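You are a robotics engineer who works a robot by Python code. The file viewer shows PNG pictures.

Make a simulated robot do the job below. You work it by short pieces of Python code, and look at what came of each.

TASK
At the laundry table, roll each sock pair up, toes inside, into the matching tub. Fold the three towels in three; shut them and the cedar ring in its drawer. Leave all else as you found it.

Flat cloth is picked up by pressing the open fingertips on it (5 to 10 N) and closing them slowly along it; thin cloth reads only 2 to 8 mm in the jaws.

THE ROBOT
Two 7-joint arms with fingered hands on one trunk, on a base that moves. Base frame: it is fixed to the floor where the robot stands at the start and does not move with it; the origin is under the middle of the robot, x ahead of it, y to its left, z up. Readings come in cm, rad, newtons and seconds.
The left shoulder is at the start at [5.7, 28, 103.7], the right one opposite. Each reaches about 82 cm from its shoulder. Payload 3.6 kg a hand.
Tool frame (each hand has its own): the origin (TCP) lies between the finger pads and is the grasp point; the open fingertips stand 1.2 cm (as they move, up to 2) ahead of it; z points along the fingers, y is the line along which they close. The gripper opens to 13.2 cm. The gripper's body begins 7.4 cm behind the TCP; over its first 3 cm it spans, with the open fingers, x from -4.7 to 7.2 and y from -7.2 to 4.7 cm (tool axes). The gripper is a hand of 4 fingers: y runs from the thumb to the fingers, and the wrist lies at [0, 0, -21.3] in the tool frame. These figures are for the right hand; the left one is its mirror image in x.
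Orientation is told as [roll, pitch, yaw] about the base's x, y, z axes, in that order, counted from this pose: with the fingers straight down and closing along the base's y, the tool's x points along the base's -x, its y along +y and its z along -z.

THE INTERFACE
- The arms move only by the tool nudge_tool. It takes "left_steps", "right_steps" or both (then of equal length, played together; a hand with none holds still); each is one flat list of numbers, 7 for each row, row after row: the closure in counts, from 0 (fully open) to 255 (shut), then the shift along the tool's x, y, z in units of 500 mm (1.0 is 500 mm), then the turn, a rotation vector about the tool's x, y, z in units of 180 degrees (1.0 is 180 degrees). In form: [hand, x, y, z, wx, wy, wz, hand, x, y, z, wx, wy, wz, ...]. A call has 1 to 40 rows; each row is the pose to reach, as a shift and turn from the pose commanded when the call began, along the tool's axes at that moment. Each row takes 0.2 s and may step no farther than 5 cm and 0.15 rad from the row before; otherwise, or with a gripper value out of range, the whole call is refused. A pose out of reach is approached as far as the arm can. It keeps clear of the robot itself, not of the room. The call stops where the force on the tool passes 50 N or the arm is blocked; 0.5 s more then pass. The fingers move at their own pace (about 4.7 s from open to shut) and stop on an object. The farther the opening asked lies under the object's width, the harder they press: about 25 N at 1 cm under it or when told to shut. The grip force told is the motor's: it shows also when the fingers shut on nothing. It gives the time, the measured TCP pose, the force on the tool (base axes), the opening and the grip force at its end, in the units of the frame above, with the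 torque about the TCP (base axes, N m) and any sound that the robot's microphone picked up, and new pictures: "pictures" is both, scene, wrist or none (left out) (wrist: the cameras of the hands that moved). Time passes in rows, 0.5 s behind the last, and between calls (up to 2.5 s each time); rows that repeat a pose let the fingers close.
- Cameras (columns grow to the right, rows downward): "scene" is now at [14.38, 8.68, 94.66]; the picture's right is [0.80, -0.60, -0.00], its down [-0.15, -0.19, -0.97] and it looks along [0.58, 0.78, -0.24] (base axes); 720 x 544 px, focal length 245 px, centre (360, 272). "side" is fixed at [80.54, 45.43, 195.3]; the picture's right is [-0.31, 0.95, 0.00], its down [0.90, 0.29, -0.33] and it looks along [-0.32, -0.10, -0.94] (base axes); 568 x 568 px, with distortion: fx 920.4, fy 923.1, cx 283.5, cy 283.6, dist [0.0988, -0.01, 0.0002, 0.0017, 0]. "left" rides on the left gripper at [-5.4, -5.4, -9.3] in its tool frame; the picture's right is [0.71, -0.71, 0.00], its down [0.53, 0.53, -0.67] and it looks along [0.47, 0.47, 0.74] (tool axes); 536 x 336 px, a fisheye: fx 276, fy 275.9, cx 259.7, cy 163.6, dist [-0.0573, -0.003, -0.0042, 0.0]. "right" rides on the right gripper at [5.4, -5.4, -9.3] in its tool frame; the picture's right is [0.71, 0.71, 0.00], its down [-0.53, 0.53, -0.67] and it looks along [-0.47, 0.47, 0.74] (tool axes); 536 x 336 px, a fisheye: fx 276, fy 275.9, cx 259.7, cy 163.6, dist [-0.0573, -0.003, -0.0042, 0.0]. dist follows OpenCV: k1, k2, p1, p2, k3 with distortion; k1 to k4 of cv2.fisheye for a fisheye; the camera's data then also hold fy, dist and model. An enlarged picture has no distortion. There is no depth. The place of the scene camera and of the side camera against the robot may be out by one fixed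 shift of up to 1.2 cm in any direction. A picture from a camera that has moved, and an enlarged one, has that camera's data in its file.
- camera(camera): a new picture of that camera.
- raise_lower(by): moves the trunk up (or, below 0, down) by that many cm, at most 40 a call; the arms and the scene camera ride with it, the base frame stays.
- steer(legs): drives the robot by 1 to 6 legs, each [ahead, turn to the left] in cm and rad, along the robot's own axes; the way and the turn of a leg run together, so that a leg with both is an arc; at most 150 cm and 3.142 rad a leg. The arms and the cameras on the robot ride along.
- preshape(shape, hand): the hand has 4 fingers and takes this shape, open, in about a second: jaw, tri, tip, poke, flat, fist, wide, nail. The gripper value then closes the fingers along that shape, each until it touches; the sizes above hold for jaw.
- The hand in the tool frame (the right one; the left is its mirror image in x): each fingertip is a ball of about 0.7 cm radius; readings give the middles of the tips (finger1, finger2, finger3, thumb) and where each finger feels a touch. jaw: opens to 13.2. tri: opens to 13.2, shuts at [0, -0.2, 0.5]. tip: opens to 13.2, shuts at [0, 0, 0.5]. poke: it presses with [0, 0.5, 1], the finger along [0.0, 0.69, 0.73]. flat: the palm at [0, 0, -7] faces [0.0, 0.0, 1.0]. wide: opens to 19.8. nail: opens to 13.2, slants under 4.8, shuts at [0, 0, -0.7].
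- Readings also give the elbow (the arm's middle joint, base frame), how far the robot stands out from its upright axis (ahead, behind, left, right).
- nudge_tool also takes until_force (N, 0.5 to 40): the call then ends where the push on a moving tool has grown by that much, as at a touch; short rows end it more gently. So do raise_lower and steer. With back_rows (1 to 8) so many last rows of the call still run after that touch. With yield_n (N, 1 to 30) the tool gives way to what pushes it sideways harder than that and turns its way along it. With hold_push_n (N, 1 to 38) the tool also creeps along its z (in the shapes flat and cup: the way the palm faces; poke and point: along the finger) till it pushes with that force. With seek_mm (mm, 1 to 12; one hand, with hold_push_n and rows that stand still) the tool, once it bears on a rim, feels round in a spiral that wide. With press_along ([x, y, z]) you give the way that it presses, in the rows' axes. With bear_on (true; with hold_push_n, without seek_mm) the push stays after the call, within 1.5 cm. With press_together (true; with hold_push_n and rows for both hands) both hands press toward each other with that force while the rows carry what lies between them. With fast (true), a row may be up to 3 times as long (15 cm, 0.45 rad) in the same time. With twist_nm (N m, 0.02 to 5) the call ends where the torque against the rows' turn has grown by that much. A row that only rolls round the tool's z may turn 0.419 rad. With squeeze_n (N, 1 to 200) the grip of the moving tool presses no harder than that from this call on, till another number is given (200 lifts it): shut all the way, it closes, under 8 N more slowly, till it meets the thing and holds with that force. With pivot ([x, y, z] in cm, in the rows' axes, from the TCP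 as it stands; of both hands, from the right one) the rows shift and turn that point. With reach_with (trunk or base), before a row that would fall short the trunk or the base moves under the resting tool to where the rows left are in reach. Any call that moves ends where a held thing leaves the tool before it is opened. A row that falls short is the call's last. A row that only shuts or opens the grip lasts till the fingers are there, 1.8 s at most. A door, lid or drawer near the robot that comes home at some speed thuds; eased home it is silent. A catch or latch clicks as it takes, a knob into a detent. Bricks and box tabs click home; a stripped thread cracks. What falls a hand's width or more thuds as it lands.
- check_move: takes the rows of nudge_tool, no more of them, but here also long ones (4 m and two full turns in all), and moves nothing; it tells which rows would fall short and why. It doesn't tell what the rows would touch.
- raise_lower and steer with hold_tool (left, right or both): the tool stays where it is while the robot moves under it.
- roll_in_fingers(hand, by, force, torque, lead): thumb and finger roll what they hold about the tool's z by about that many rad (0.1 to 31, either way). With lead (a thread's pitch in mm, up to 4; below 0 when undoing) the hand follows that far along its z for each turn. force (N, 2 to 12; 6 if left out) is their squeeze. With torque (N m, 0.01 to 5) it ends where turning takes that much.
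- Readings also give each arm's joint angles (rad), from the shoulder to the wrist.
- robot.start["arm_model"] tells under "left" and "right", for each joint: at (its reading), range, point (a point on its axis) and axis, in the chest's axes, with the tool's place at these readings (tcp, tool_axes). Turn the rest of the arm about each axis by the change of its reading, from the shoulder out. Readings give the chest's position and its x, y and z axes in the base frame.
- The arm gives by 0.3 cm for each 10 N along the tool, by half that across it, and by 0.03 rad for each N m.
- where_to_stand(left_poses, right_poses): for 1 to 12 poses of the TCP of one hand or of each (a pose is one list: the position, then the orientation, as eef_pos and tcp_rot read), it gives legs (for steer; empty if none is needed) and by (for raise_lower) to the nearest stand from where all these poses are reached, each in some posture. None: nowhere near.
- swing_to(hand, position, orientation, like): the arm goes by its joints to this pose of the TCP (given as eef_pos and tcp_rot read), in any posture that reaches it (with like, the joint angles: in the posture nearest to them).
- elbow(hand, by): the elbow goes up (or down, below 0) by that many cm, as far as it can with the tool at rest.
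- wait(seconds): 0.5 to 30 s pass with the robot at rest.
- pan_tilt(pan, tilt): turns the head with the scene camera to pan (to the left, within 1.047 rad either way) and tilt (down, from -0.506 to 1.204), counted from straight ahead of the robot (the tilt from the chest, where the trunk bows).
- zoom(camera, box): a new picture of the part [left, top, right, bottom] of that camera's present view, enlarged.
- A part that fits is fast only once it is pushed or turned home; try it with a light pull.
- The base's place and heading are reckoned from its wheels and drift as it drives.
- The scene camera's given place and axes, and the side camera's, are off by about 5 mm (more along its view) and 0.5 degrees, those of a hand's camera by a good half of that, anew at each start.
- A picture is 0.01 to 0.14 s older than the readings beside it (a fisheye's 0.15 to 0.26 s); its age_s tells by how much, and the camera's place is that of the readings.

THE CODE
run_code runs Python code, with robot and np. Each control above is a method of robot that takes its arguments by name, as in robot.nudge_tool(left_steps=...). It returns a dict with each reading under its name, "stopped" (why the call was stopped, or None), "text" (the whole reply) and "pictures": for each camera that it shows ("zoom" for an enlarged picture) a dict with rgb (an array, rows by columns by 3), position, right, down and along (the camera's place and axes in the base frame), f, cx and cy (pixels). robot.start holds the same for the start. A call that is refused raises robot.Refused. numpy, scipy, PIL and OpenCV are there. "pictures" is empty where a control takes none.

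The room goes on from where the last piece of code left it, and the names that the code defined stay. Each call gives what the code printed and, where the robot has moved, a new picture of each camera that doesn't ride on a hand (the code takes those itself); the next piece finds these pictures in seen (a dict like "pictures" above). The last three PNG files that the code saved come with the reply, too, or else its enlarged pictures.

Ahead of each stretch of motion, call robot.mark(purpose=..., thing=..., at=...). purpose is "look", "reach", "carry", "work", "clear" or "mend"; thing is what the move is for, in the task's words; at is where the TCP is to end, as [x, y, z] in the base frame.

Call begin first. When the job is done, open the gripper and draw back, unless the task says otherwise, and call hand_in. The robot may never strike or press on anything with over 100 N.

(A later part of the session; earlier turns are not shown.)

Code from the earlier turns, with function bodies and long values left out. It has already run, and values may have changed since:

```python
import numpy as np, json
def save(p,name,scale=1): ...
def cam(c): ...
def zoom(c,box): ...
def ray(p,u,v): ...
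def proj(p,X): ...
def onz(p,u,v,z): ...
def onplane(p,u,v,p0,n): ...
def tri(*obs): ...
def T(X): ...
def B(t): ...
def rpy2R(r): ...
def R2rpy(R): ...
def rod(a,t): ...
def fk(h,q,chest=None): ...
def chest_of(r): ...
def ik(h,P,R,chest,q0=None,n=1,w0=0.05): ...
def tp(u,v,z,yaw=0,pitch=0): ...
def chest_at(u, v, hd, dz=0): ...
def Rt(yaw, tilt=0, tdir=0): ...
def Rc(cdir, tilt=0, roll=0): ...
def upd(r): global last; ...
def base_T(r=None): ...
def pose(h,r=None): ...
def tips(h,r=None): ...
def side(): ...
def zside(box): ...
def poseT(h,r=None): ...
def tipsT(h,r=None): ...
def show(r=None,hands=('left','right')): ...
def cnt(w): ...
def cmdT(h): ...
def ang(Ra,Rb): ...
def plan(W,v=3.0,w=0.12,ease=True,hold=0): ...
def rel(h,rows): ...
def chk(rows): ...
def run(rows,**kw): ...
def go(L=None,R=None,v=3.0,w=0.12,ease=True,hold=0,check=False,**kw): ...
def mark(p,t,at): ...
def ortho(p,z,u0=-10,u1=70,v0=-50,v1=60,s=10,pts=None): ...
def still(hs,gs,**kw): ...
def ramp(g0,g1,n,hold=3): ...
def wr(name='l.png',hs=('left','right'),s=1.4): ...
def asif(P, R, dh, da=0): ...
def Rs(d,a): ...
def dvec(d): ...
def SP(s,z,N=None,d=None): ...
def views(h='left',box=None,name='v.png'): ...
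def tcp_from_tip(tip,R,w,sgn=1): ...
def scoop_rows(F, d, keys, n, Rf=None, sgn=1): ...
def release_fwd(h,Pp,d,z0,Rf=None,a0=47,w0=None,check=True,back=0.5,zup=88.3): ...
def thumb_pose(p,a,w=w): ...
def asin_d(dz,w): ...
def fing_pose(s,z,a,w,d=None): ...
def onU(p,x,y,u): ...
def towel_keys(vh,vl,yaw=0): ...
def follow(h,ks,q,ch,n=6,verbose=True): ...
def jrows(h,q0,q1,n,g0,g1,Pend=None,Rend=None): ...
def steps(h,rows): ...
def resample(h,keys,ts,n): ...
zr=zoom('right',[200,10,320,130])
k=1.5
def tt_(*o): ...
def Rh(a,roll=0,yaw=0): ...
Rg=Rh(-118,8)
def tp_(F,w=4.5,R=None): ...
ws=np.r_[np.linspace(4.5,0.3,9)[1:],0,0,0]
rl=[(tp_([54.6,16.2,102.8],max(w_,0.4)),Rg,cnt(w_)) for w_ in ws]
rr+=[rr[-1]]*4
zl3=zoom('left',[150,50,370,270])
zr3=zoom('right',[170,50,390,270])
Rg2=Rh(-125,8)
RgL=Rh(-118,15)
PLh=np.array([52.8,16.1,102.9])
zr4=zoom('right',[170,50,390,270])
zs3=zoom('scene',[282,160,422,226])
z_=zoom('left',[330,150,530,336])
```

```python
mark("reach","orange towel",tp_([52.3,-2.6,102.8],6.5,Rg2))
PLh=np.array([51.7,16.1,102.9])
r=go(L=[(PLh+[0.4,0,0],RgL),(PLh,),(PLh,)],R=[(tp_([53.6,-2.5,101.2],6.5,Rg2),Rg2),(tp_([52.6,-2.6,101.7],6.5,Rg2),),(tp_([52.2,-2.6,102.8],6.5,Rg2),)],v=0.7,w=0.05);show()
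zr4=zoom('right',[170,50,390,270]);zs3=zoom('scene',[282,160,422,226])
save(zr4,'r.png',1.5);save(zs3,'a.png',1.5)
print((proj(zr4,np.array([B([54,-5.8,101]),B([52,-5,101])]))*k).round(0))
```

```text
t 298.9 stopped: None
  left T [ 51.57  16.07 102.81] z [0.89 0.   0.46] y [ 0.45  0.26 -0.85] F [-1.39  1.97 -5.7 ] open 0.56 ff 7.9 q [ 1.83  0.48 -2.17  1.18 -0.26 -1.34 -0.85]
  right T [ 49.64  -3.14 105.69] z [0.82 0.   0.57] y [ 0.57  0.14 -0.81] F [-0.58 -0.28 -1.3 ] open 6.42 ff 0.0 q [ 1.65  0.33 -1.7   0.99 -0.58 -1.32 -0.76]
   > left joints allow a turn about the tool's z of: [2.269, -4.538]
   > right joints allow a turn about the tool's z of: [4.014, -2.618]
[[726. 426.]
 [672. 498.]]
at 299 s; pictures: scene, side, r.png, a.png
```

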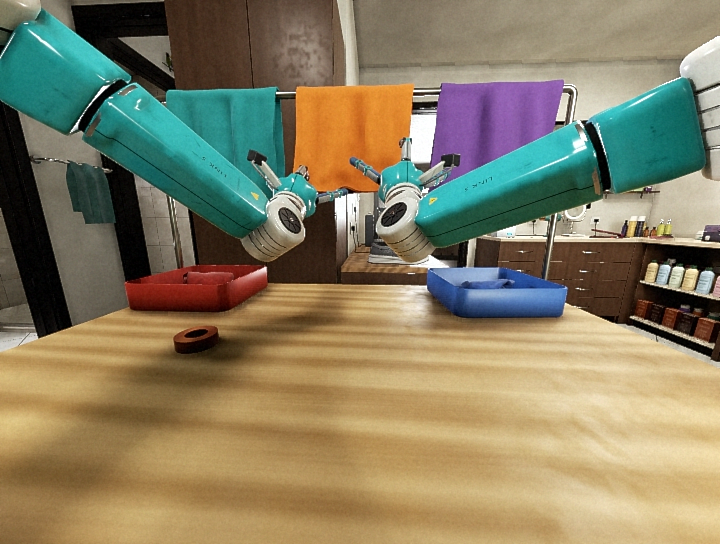

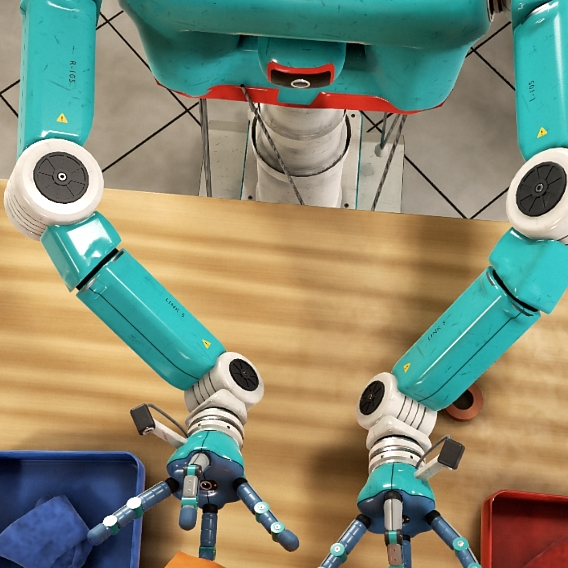

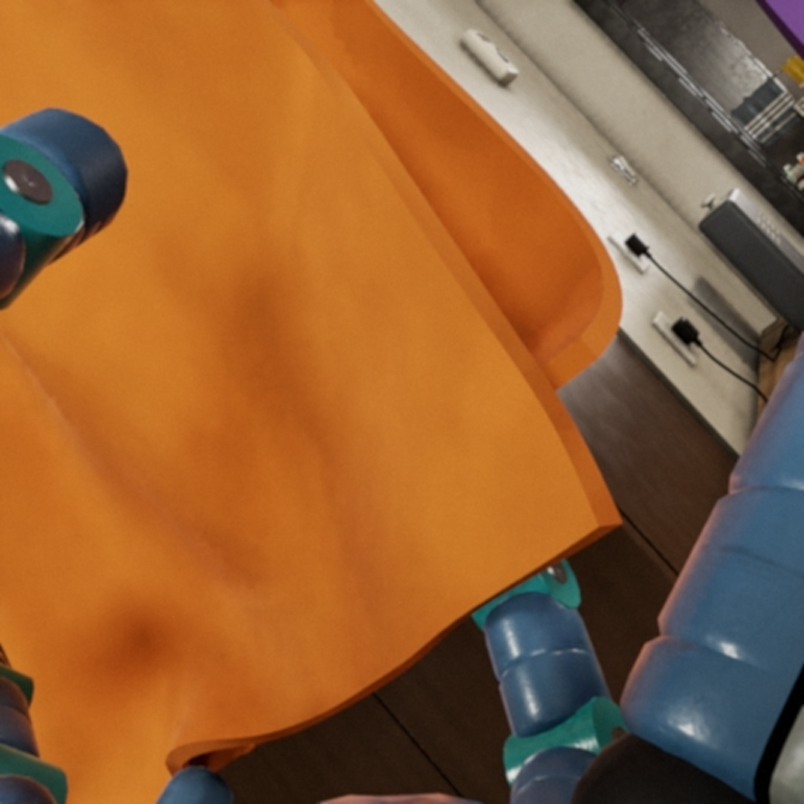

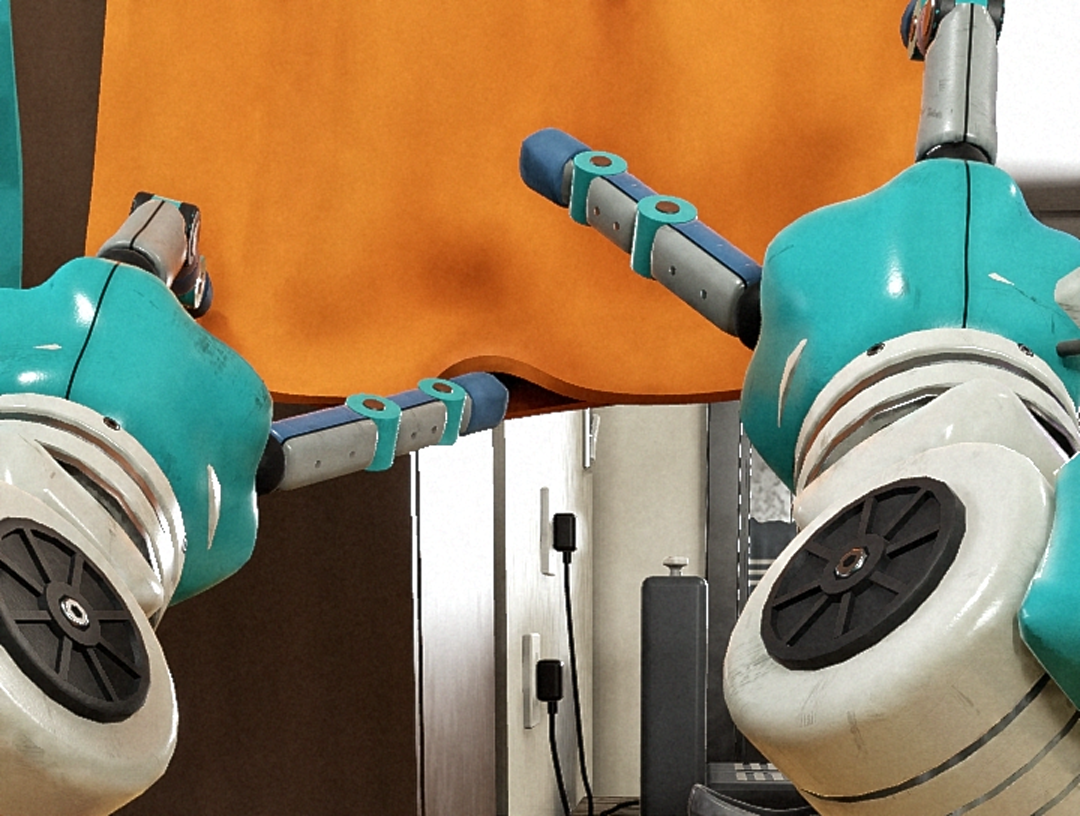

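```python
mark("mend","orange towel",tp_([51.2,-2.6,99.6],6.5,Rg2))
PLh=np.array([48.0,16.1,103.0])
r=go(L=[(PLh,Rh(-116,17))],R=[(tp_([51.0,-2.9,99.6],6.5,Rg2),Rg2)],v=0.9,w=0.05);show()
for h in ('left','right'): print(h,tipsT(h).round(1).tolist())
zr4=zoom('right',[170,50,390,270]);zs3=zoom('scene',[282,160,422,226]);zd=zside([150,500,420,568])
save(zr4,'r.png',1.5);save(zs3,'a.png',1.5);save(zd,'b.png',1.5)
print((proj(zr4,np.array([B([54,-5.8,101]),B([50,-5,101.3])]))*k).round(0))
```

```text
t 301.1 stopped: None
  left T [ 47.96  16.24 102.89] z [ 0.89 -0.    0.45] y [ 0.43  0.29 -0.86] F [-0.96  2.07 -5.7 ] open 0.56 ff 7.7 q [ 1.88  0.56 -2.18  1.41 -0.25 -1.45 -0.92]
  right T [ 48.39  -3.39 102.4 ] z [ 0.82 -0.    0.57] y [ 0.56  0.15 -0.81] F [-0.58 -0.28 -1.  ] open 6.42 ff 0.1 q [ 1.59  0.32 -1.71  1.03 -0.61 -1.39 -0.75]
   > left joints allow a turn about the tool's z of: [2.269, -5.236]
   > right joints allow a turn about the tool's z of: [4.014, -2.618]
left [[47.4, 23.6, 105.1], [48.7, 16.4, 102.4], [49.0, 8.1, 100.7], [48.0, 16.1, 103.6]]
right [[48.4, -12.9, 100.7], [51.0, -2.8, 99.6], [47.4, 5.5, 103.2], [46.6, -3.9, 105.8]]
[[590. 274.]
 [482. 338.]]
at 302 s; pictures: scene, side, r.png, a.png, b.png
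```

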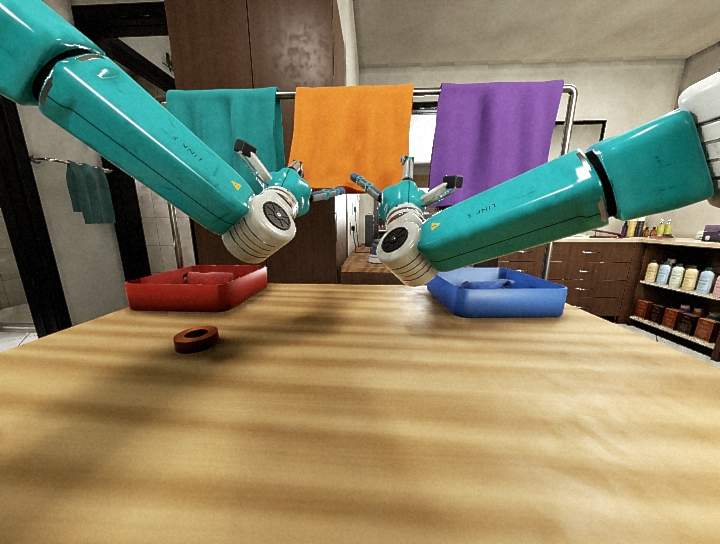

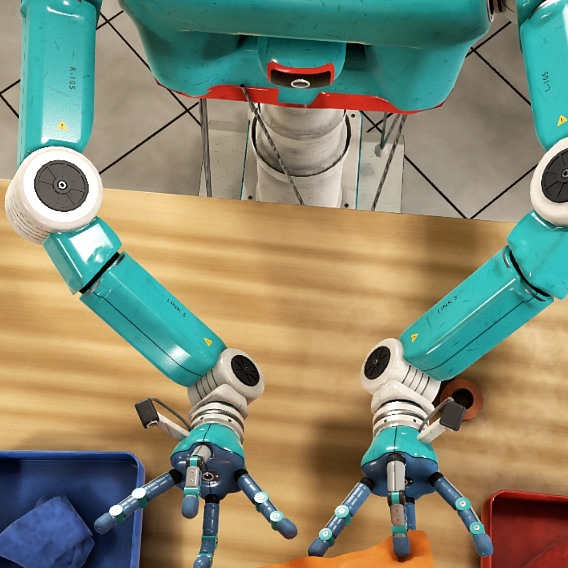

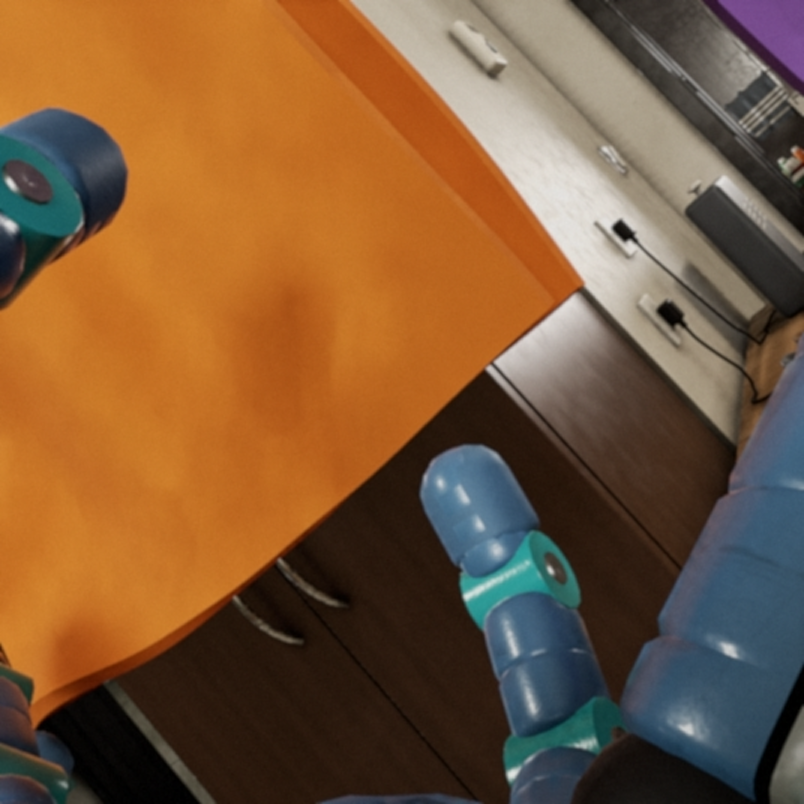

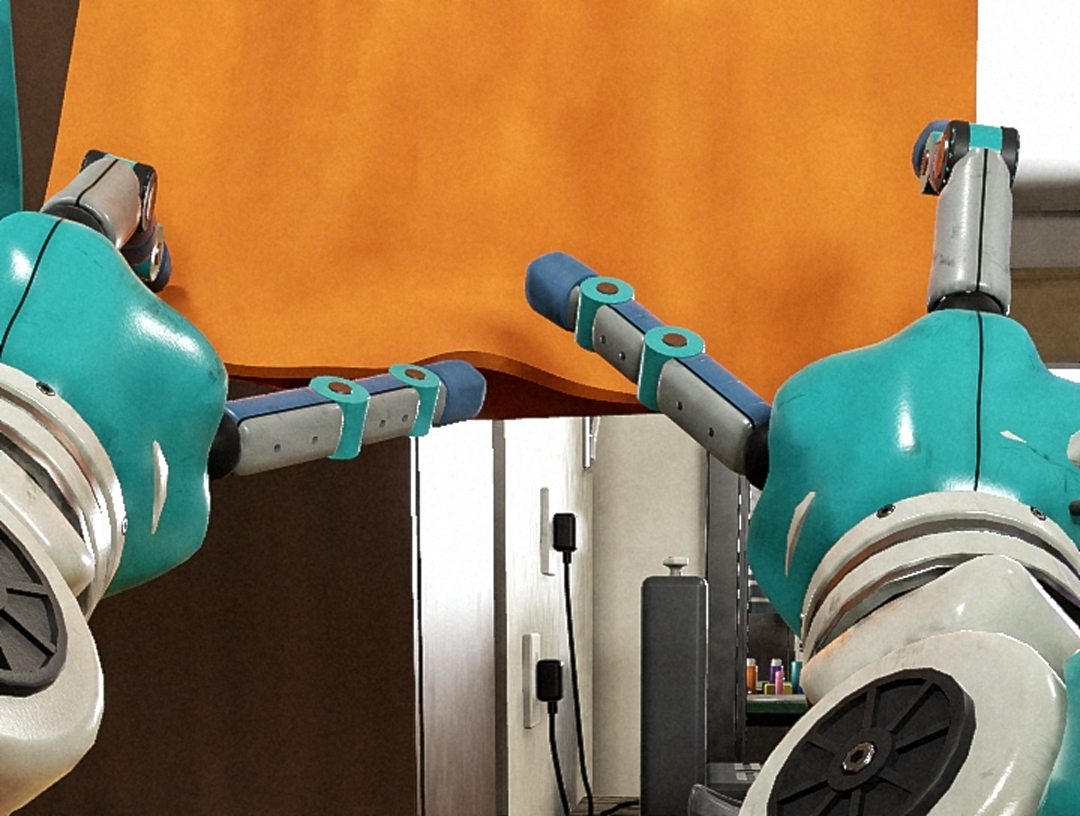

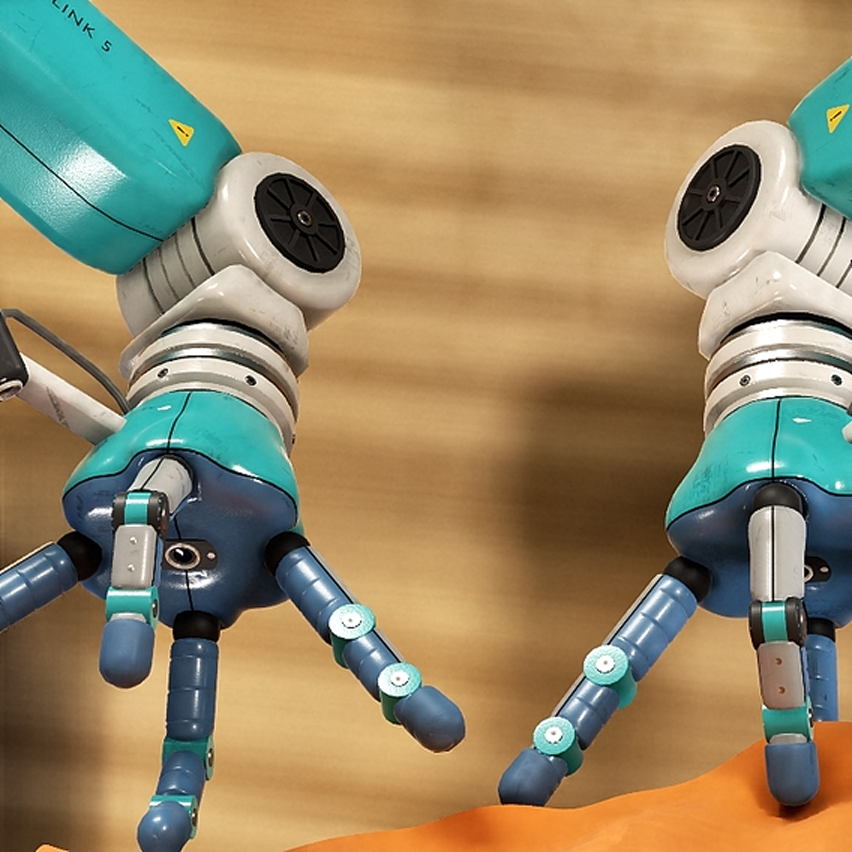

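```python
print(tt_((zr4,555/k,305/k),(zd,42/k,846/k)))
mark("reach","orange towel",tp_([52.3,-2.6,103],6.5,Rg2))
r=go(R=[(tp_([53.3,-2.7,99.7],6.5,Rg2),Rg2),(tp_([53.4,-2.7,101.2],6.5,Rg2),),(tp_([52.4,-2.7,103.0],6.5,Rg2),)],v=0.8,w=0.05);show()
zr4=zoom('right',[170,50,390,270]);zd=zside([150,500,420,568])
save(zr4,'r.png',1.5);save(zd,'b.png',1.5)
print((proj(zr4,np.array([B([54,-5.8,101]),B([50,-5,101.3])]))*k).round(0))
```

```text
(array([ 51.2,  -6.2, 101. ]), array([0.47, 0.47]))
t 304.3 stopped: None
  left T [ 47.97  16.22 102.85] z [ 0.9  -0.    0.45] y [ 0.43  0.29 -0.86] F [-0.91  2.26 -5.6 ] open 0.56 ff 8.4 q [ 1.88  0.56 -2.18  1.41 -0.25 -1.45 -0.92]
  right T [ 49.81  -3.28 105.93] z [0.82 0.   0.58] y [ 0.57  0.14 -0.81] F [-0.6  -0.37 -1.2 ] open 6.42 ff 0.1 q [ 1.64  0.33 -1.68  0.98 -0.6  -1.31 -0.77]
   > right joints allow a turn about the tool's z of: [4.014, -2.618]
[[728. 447.]
 [640. 564.]]
at 304 s; pictures: scene, side, r.png, b.png
```

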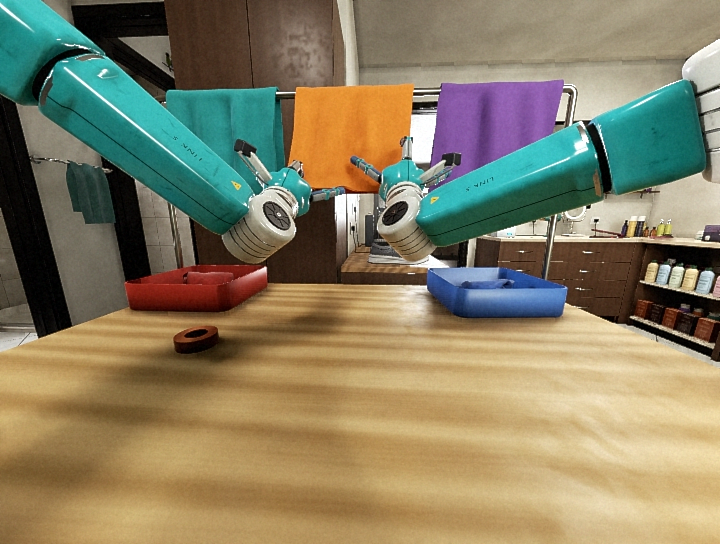

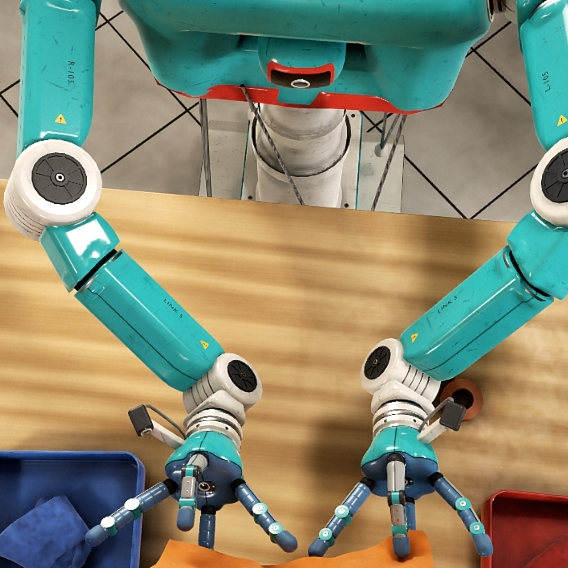

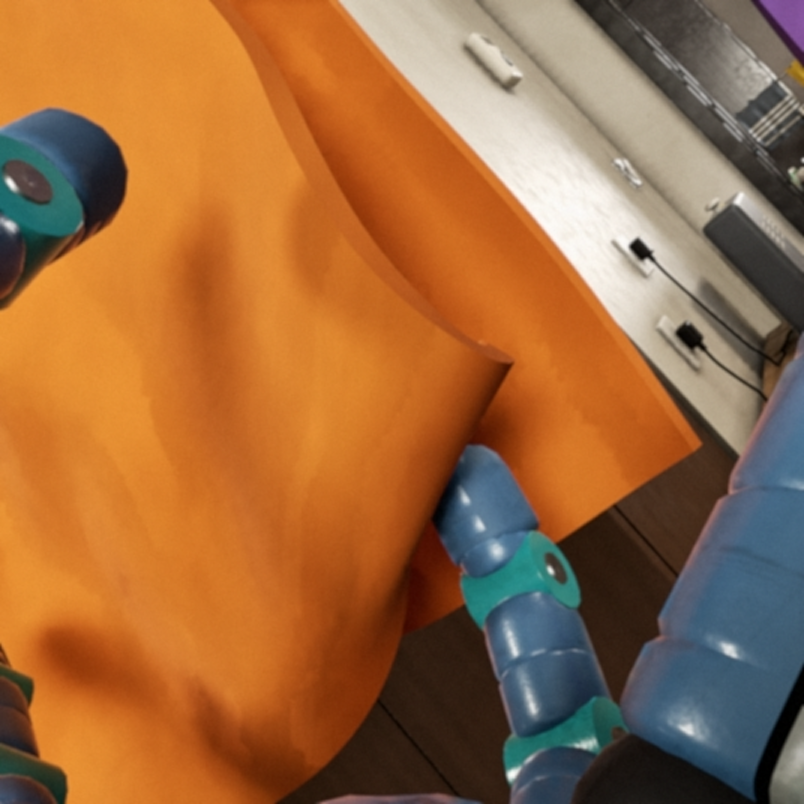

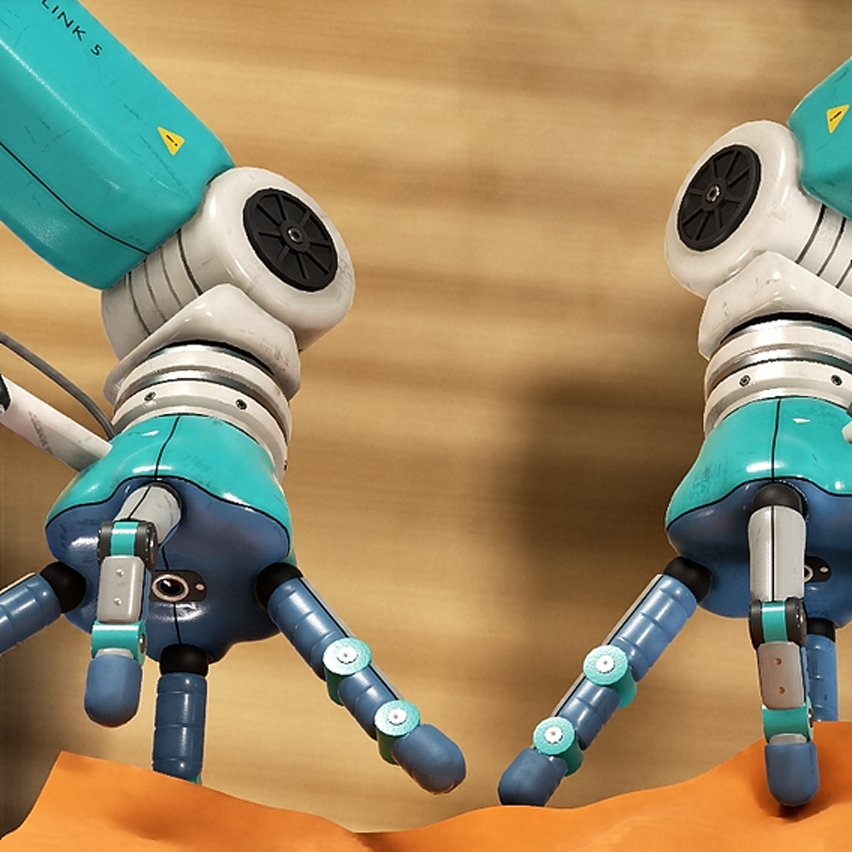

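```python
mark("mend","orange towel",[41,15.5,106.7])
r=go(L=[([44.5,15.9,104.4],Rh(-116,12)),([40.5,15.6,107.0],Rh(-116,6))],R=[(tp_([49.5,-3.2,101.0],6.5,Rg2),Rg2),(tp_([47.5,-3.2,99.8],6.5,Rg2),)],v=1.3,w=0.06);show()
for h in ('left','right'): print(h,tipsT(h).round(1).tolist())
zr4=zoom('right',[150,30,390,270]);zd=zside([150,460,420,568]);zs3=zoom('scene',[262,150,432,226])
save(zr4,'r.png',1.5);save(zd,'b.png',1.5);save(zs3,'a.png',1.5)
print((proj(zr4,np.array([B([54,-5.8,101])]))*k).round(0))
```

```text
t 306.4 stopped: None
  left T [ 40.45  15.61 106.9 ] z [ 0.9  -0.    0.44] y [ 0.43  0.11 -0.89] F [-0.98  1.97 -5.7 ] open 0.54 ff 7.5 q [ 2.    0.71 -2.11  1.81 -0.22 -1.63 -0.89]
  right T [ 44.88  -3.69 102.66] z [0.82 0.   0.58] y [ 0.57  0.14 -0.81] F [-0.48 -0.3  -1.  ] open 6.42 ff 0.2 q [ 1.6   0.41 -1.72  1.26 -0.61 -1.51 -0.84]
   > left joints allow a turn about the tool's z of: [2.443, -5.76]
   > right joints allow a turn about the tool's z of: [4.189, -2.618]
left [[40.5, 23.2, 107.9], [41.2, 15.7, 106.3], [40.8, 7.2, 106.1], [40.5, 15.6, 107.6]]
right [[44.8, -13.2, 101.0], [47.5, -3.1, 99.8], [43.9, 5.2, 103.4], [43.1, -4.2, 106.1]]
[[630. 325.]]
at 307 s; pictures: scene, side, r.png, b.png, a.png
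```

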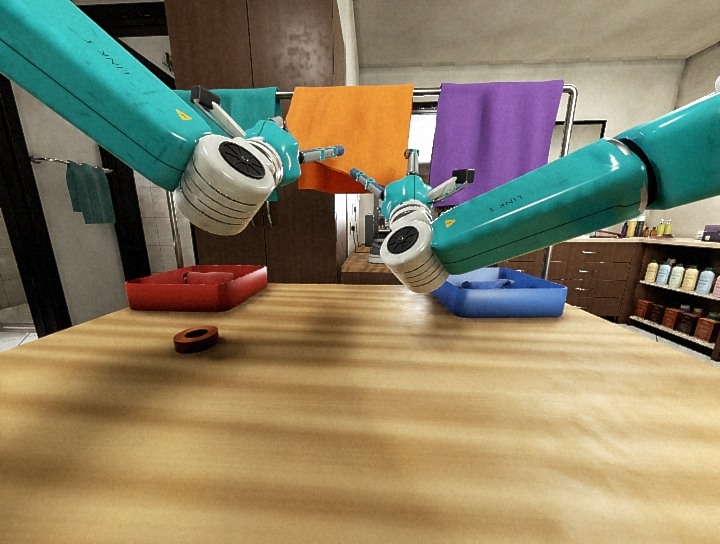

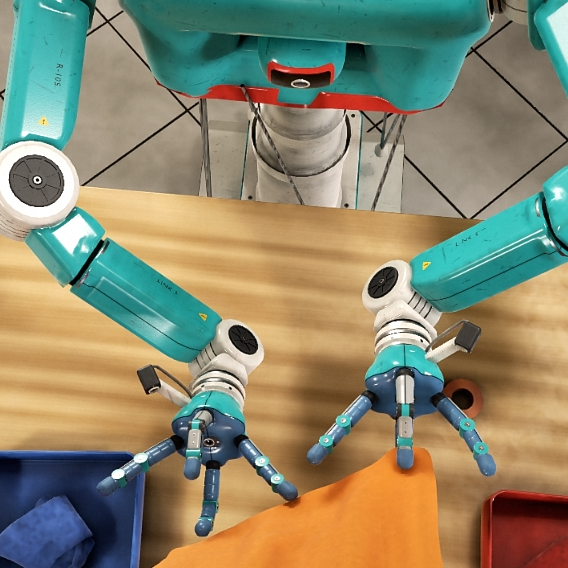

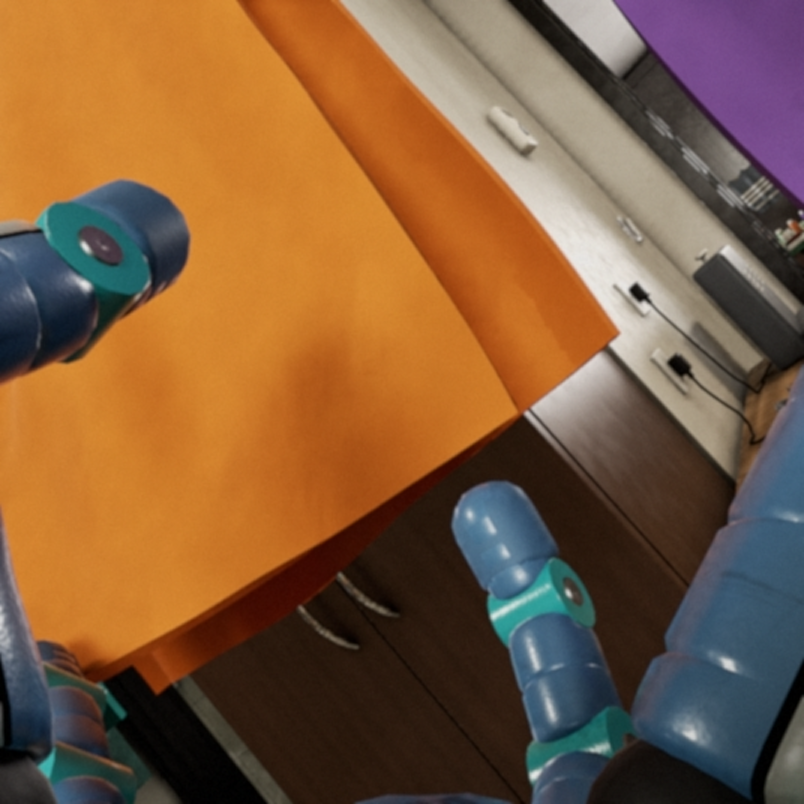

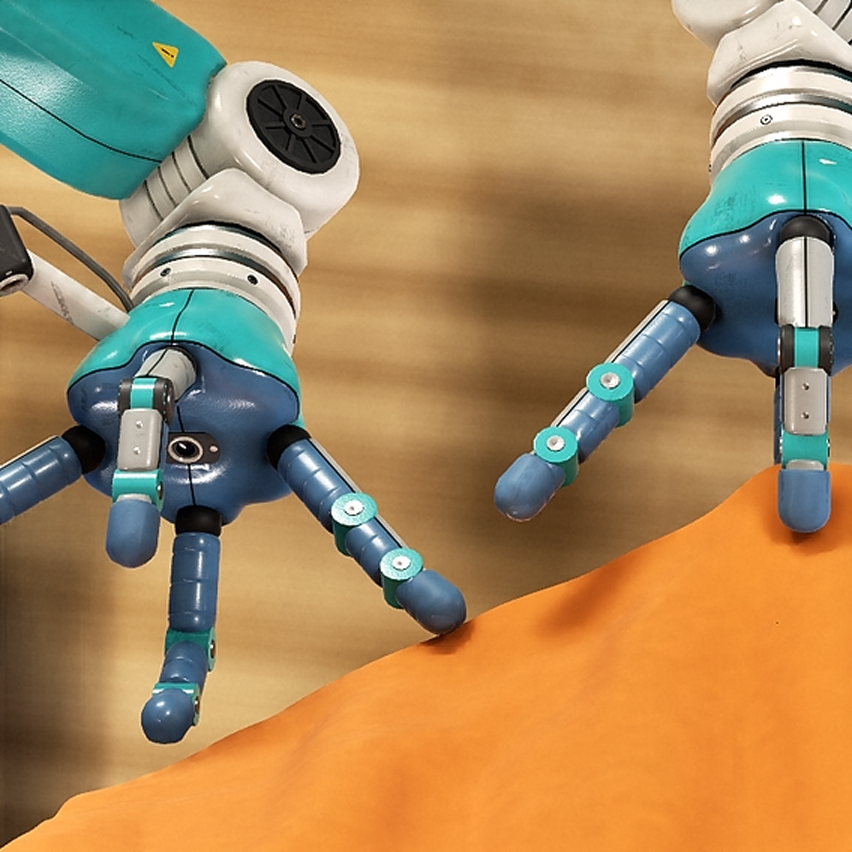

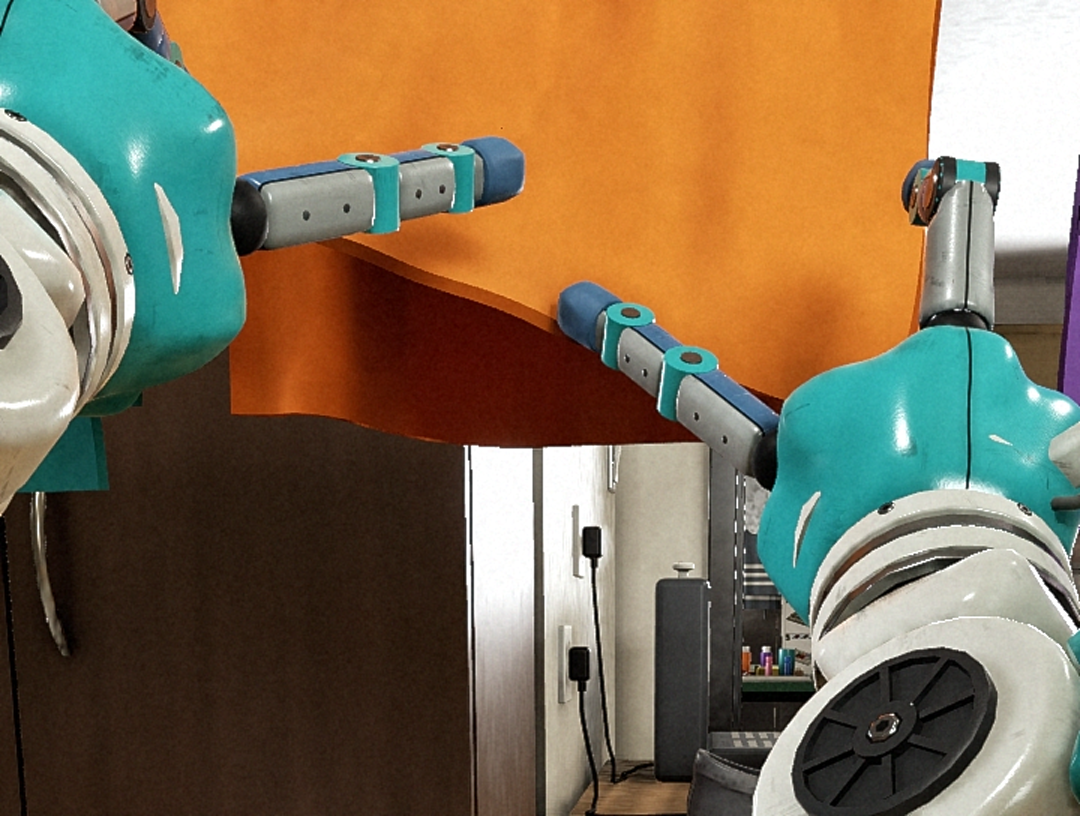

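```python
print(tt_((zr4,520/k,412/k),(zd,66/k,800/k)),tt_((zr4,520/k,412/k),(zd,20/k,835/k)))
print((proj(zd,np.array(tips('right')))*k).round(0).tolist())
for u_ in (49,50,51,52): print(onU(zr4,520/k,412/k,u_).round(1))
def tipsat(P,R,w): return np.array([P+R@np.array(x) for x in ([9.5,0,-0.7],[0,w/2+0.62,0.48],[-9.3,0,-0.7],[0,-w/2-0.62,0.48])]).round(1)
for yw_,rl_ in ((0.15,18),(0.25,15),(0.1,22)):
    R_=Rh(-125,rl_,yw_);print(tipsat(tp_([51.9,-2.0,99.8],6.5,R_),R_,6.5).tolist())
```

```text
(array([ 49.5,  -5.1, 101.2]), array([1.07, 1.07])) (array([ 50.4,  -5.6, 101.3]), array([1.86, 1.86]))
[[-136.0, 613.0], [175.0, 731.0], [451.0, 625.0], [141.0, 560.0]]
[ 49.   -4.2 101.1]
[ 50.   -3.8 101.1]
[ 51.   -3.4 101.1]
[ 52.   -3.  101.1]
[[52.1, -12.3, 99.7], [51.9, -2.0, 99.8], [46.1, 4.9, 104.5], [48.1, -5.0, 105.8]]
[[52.8, -12.3, 100.2], [51.9, -2.0, 99.8], [45.6, 4.6, 104.2], [48.2, -5.0, 105.9]]
[[51.9, -12.3, 99.1], [51.9, -2.0, 99.8], [46.2, 4.6, 104.9], [48.1, -5.3, 105.7]]
at 307 s; pictures: none, as the robot has not moved
```

```python
Rg3=Rh(-125,14,0.15)
mark("reach","orange towel",tp_([51,-1.6,103.6],6.5,Rg3))
r=go(R=[(tp_([52.0,-1.6,99.8],6.5,Rg3),Rg3),(tp_([52.1,-1.6,101.6],6.5,Rg3),),(tp_([51.0,-1.6,103.7],6.5,Rg3),)],v=1.0,w=0.05);show()
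zr4=zoom('right',[170,50,390,270]);zd=zside([150,460,420,568])
save(zr4,'r.png',1.5);save(zd,'b.png',1.5)
print((proj(zr4,np.array([B([54,-5.8,101])]))*k).round(0))
```

```text
t 309.8 stopped: None
  left T [ 40.47  15.58 106.93] z [ 0.9  -0.    0.44] y [ 0.43  0.11 -0.89] F [-1.    1.87 -6.  ] open 0.54 ff 7.7 q [ 2.    0.71 -2.11  1.81 -0.22 -1.63 -0.89]
  right T [ 48.69  -2.97 106.44] z [0.81 0.12 0.57] y [ 0.52  0.32 -0.79] F [-0.6  -0.37 -1.2 ] open 6.42 ff 0.1 q [ 1.66  0.43 -1.71  1.13 -0.65 -1.27 -0.57]
   > right joints allow a turn about the tool's z of: [3.84, -2.967]
[[844. 376.]]
at 310 s; pictures: scene, side, r.png, b.png
```

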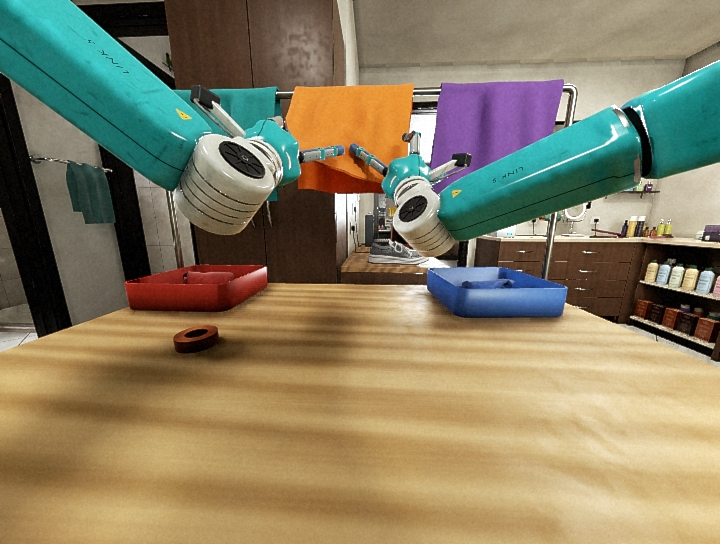

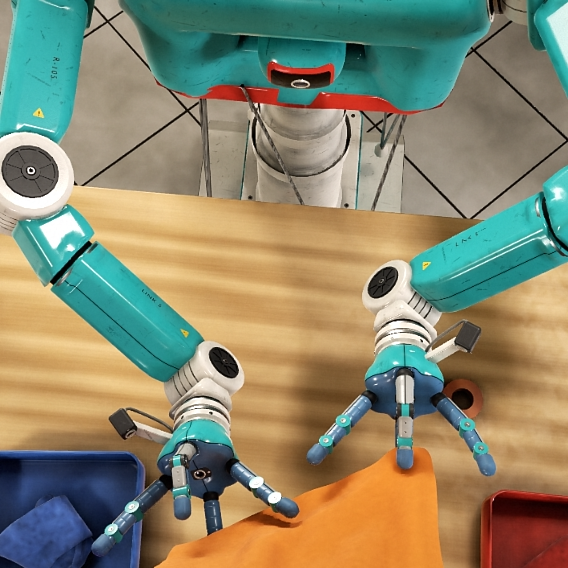

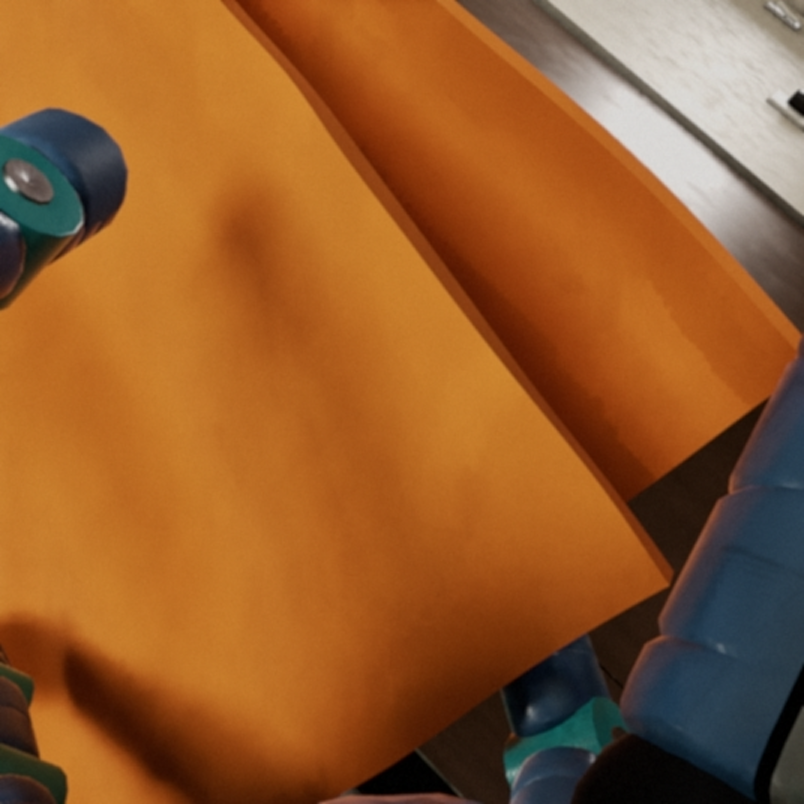

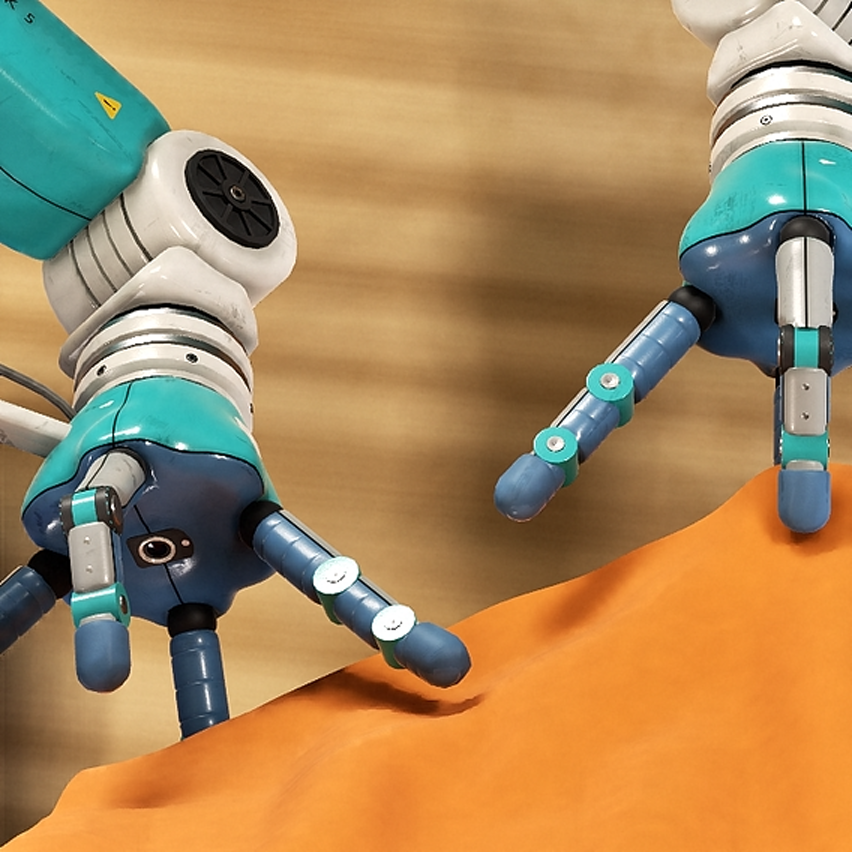

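```python
mark("reach","orange towel",tp_([50.5,-1.7,103.2],0.4,Rg3))
ws=np.r_[np.linspace(6.5,0.3,12)[1:],0,0]
rr=[(tp_(np.array([51,-1.6,103.7])+np.array([-0.5,-0.1,-0.5])*min(1,(i+1)/5),max(w_,0.4),Rg3),Rg3,cnt(w_)) for i,w_ in enumerate(ws)]
r=run({'right':rr},squeeze_n=8);show()
zr4=zoom('right',[170,50,390,270]);zd=zside([150,460,420,568]);zl4=zoom('left',[150,50,370,270])
save(zr4,'r.png',1.5);save(zl4,'l.png',1.5);save(zd,'b.png',1.5)
```

```text
t 313.3 stopped: None
  left T [ 40.47  15.59 106.93] z [ 0.9  -0.    0.44] y [ 0.43  0.11 -0.89] F [-0.93  1.75 -5.9 ] open 0.54 ff 7.9 q [ 2.    0.71 -2.11  1.81 -0.22 -1.63 -0.89]
  right T [ 49.69  -1.98 103.61] z [0.81 0.13 0.57] y [ 0.51  0.33 -0.8 ] F [-0.77 -0.23 -0.9 ] open 0.37 ff 7.5 q [ 1.61  0.34 -1.72  0.98 -0.7  -1.24 -0.5 ]
   > right joints allow a turn about the tool's z of: [3.665, -2.967]
at 313 s; pictures: scene, side, r.png, l.png, b.png
```

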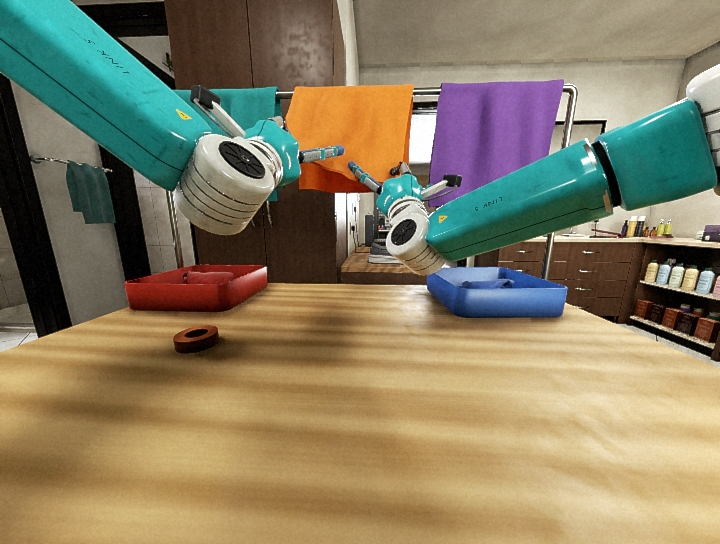

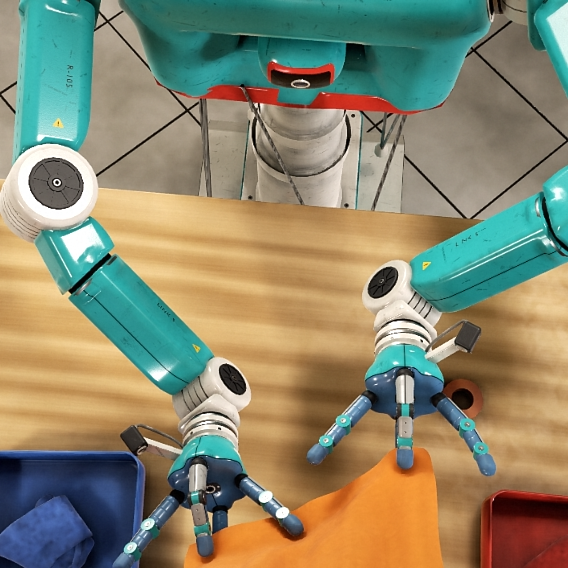

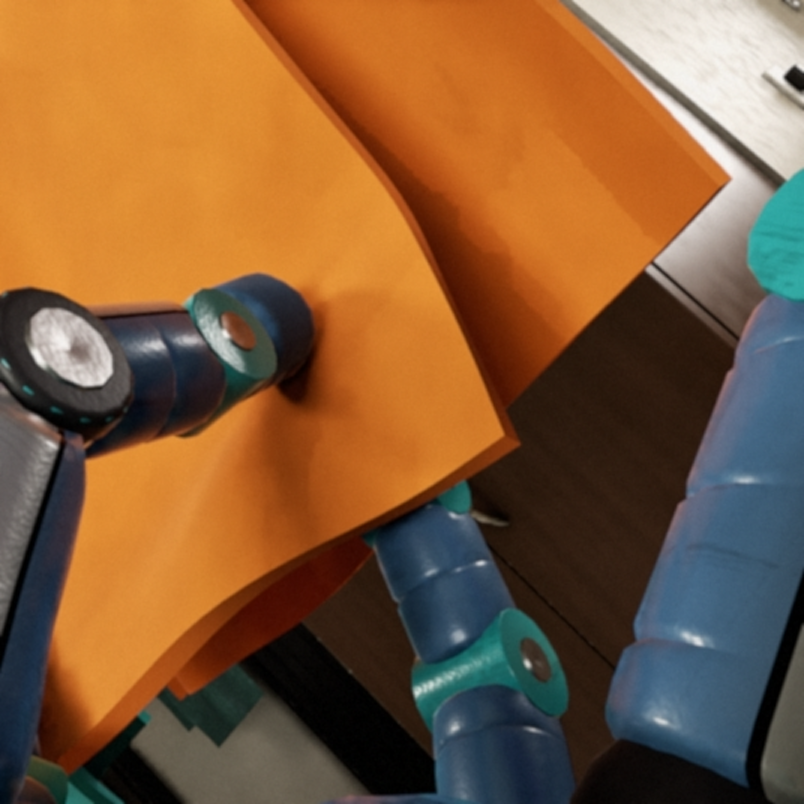

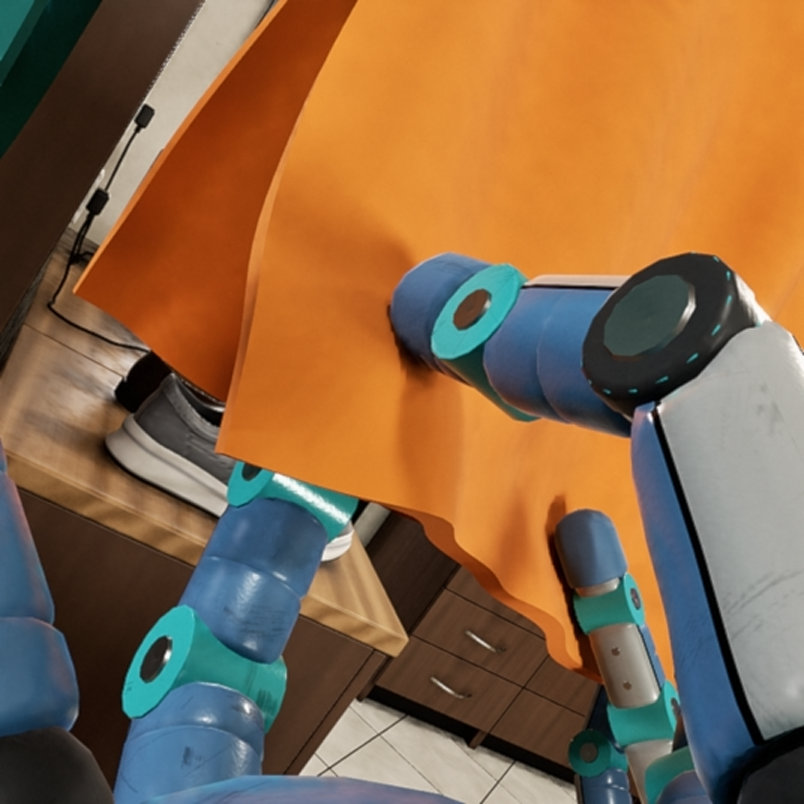

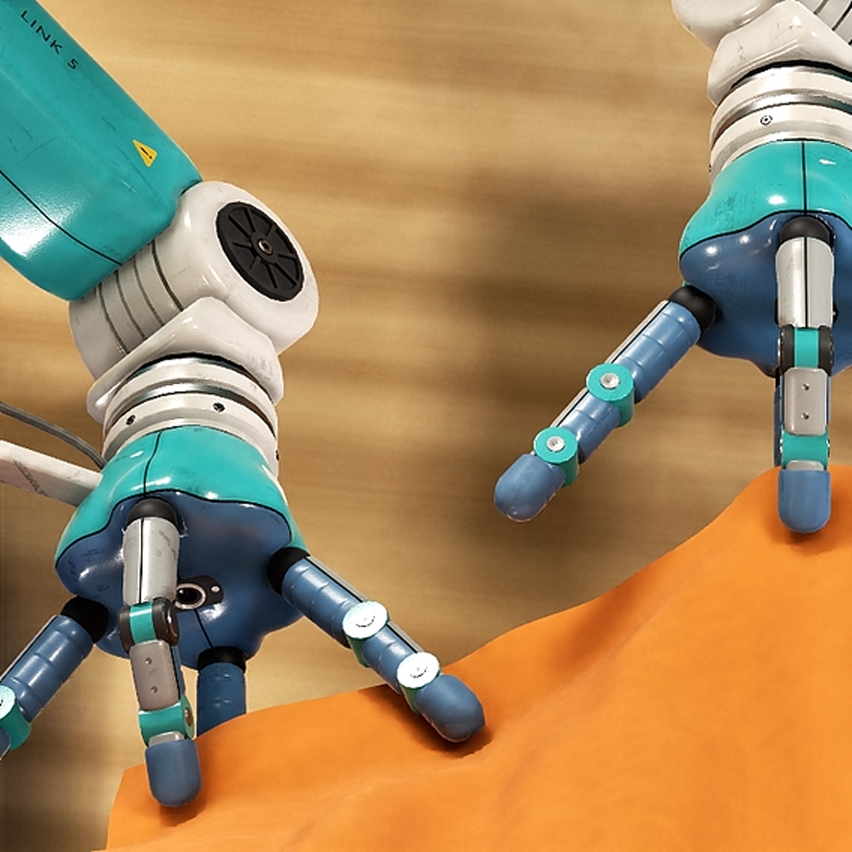

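```python
def both(keys,sp=19.6,roll=5):
    L=[];R=[]
    for e in keys:
        u_,vc,z_,a_=e[:4];g=e[4] if len(e)>4 else None
        R_=Rh(a_,roll);L.append(([u_,vc+sp/2,z_],R_,g));R.append(([u_,vc-sp/2,z_],R_,g))
    return dict(L=L,R=R)
ks=both([(39,6.3,110,-118),(35.5,6.3,125,-118),(32,6,145,-124),(27.5,6,161,-130)])
rows=go(**ks,v=3.5,w=0.1,check=True)
mark("carry","orange towel",[27.5,6,161])
r=run(rows);show()
save(cam('left'),'l.png',1.5)
```

```text
20 rows: every row is in reach
left fingertips at the last pose, as now bent (base frame): [[51.1, 57.9, 161.6], [53.7, 50.8, 160.5], [55.3, 42.4, 160.3], [52.9, 50.5, 161.6]]
right fingertips at the last pose, as now bent (base frame): [[59.5, 23.1, 160.3], [58.0, 31.7, 160.7], [54.8, 39.5, 161.5], [57.2, 31.3, 161.7]]
t 318.0 stopped: None
  left T [ 27.53  15.85 160.98] z [0.77 0.   0.64] y [ 0.64  0.09 -0.76] F [-1.12  1.8  -6.3 ] open 0.54 ff 8.1 q [ 2.7   0.91 -1.7   1.25  0.4  -0.86 -1.66]
  right T [ 27.3   -3.79 160.91] z [ 0.76 -0.01  0.65] y [ 0.64  0.09 -0.76] F [-0.7  -0.35 -1.6 ] open 0.35 ff 8.2 q [ 2.51  0.63 -1.27  1.05  0.23 -1.01 -1.75]
   > left joints allow a turn about the tool's z of: [1.571, -5.411]
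   > right joints allow a turn about the tool's z of: [3.491, -1.745]
at 318 s; pictures: scene, side, l.png
```

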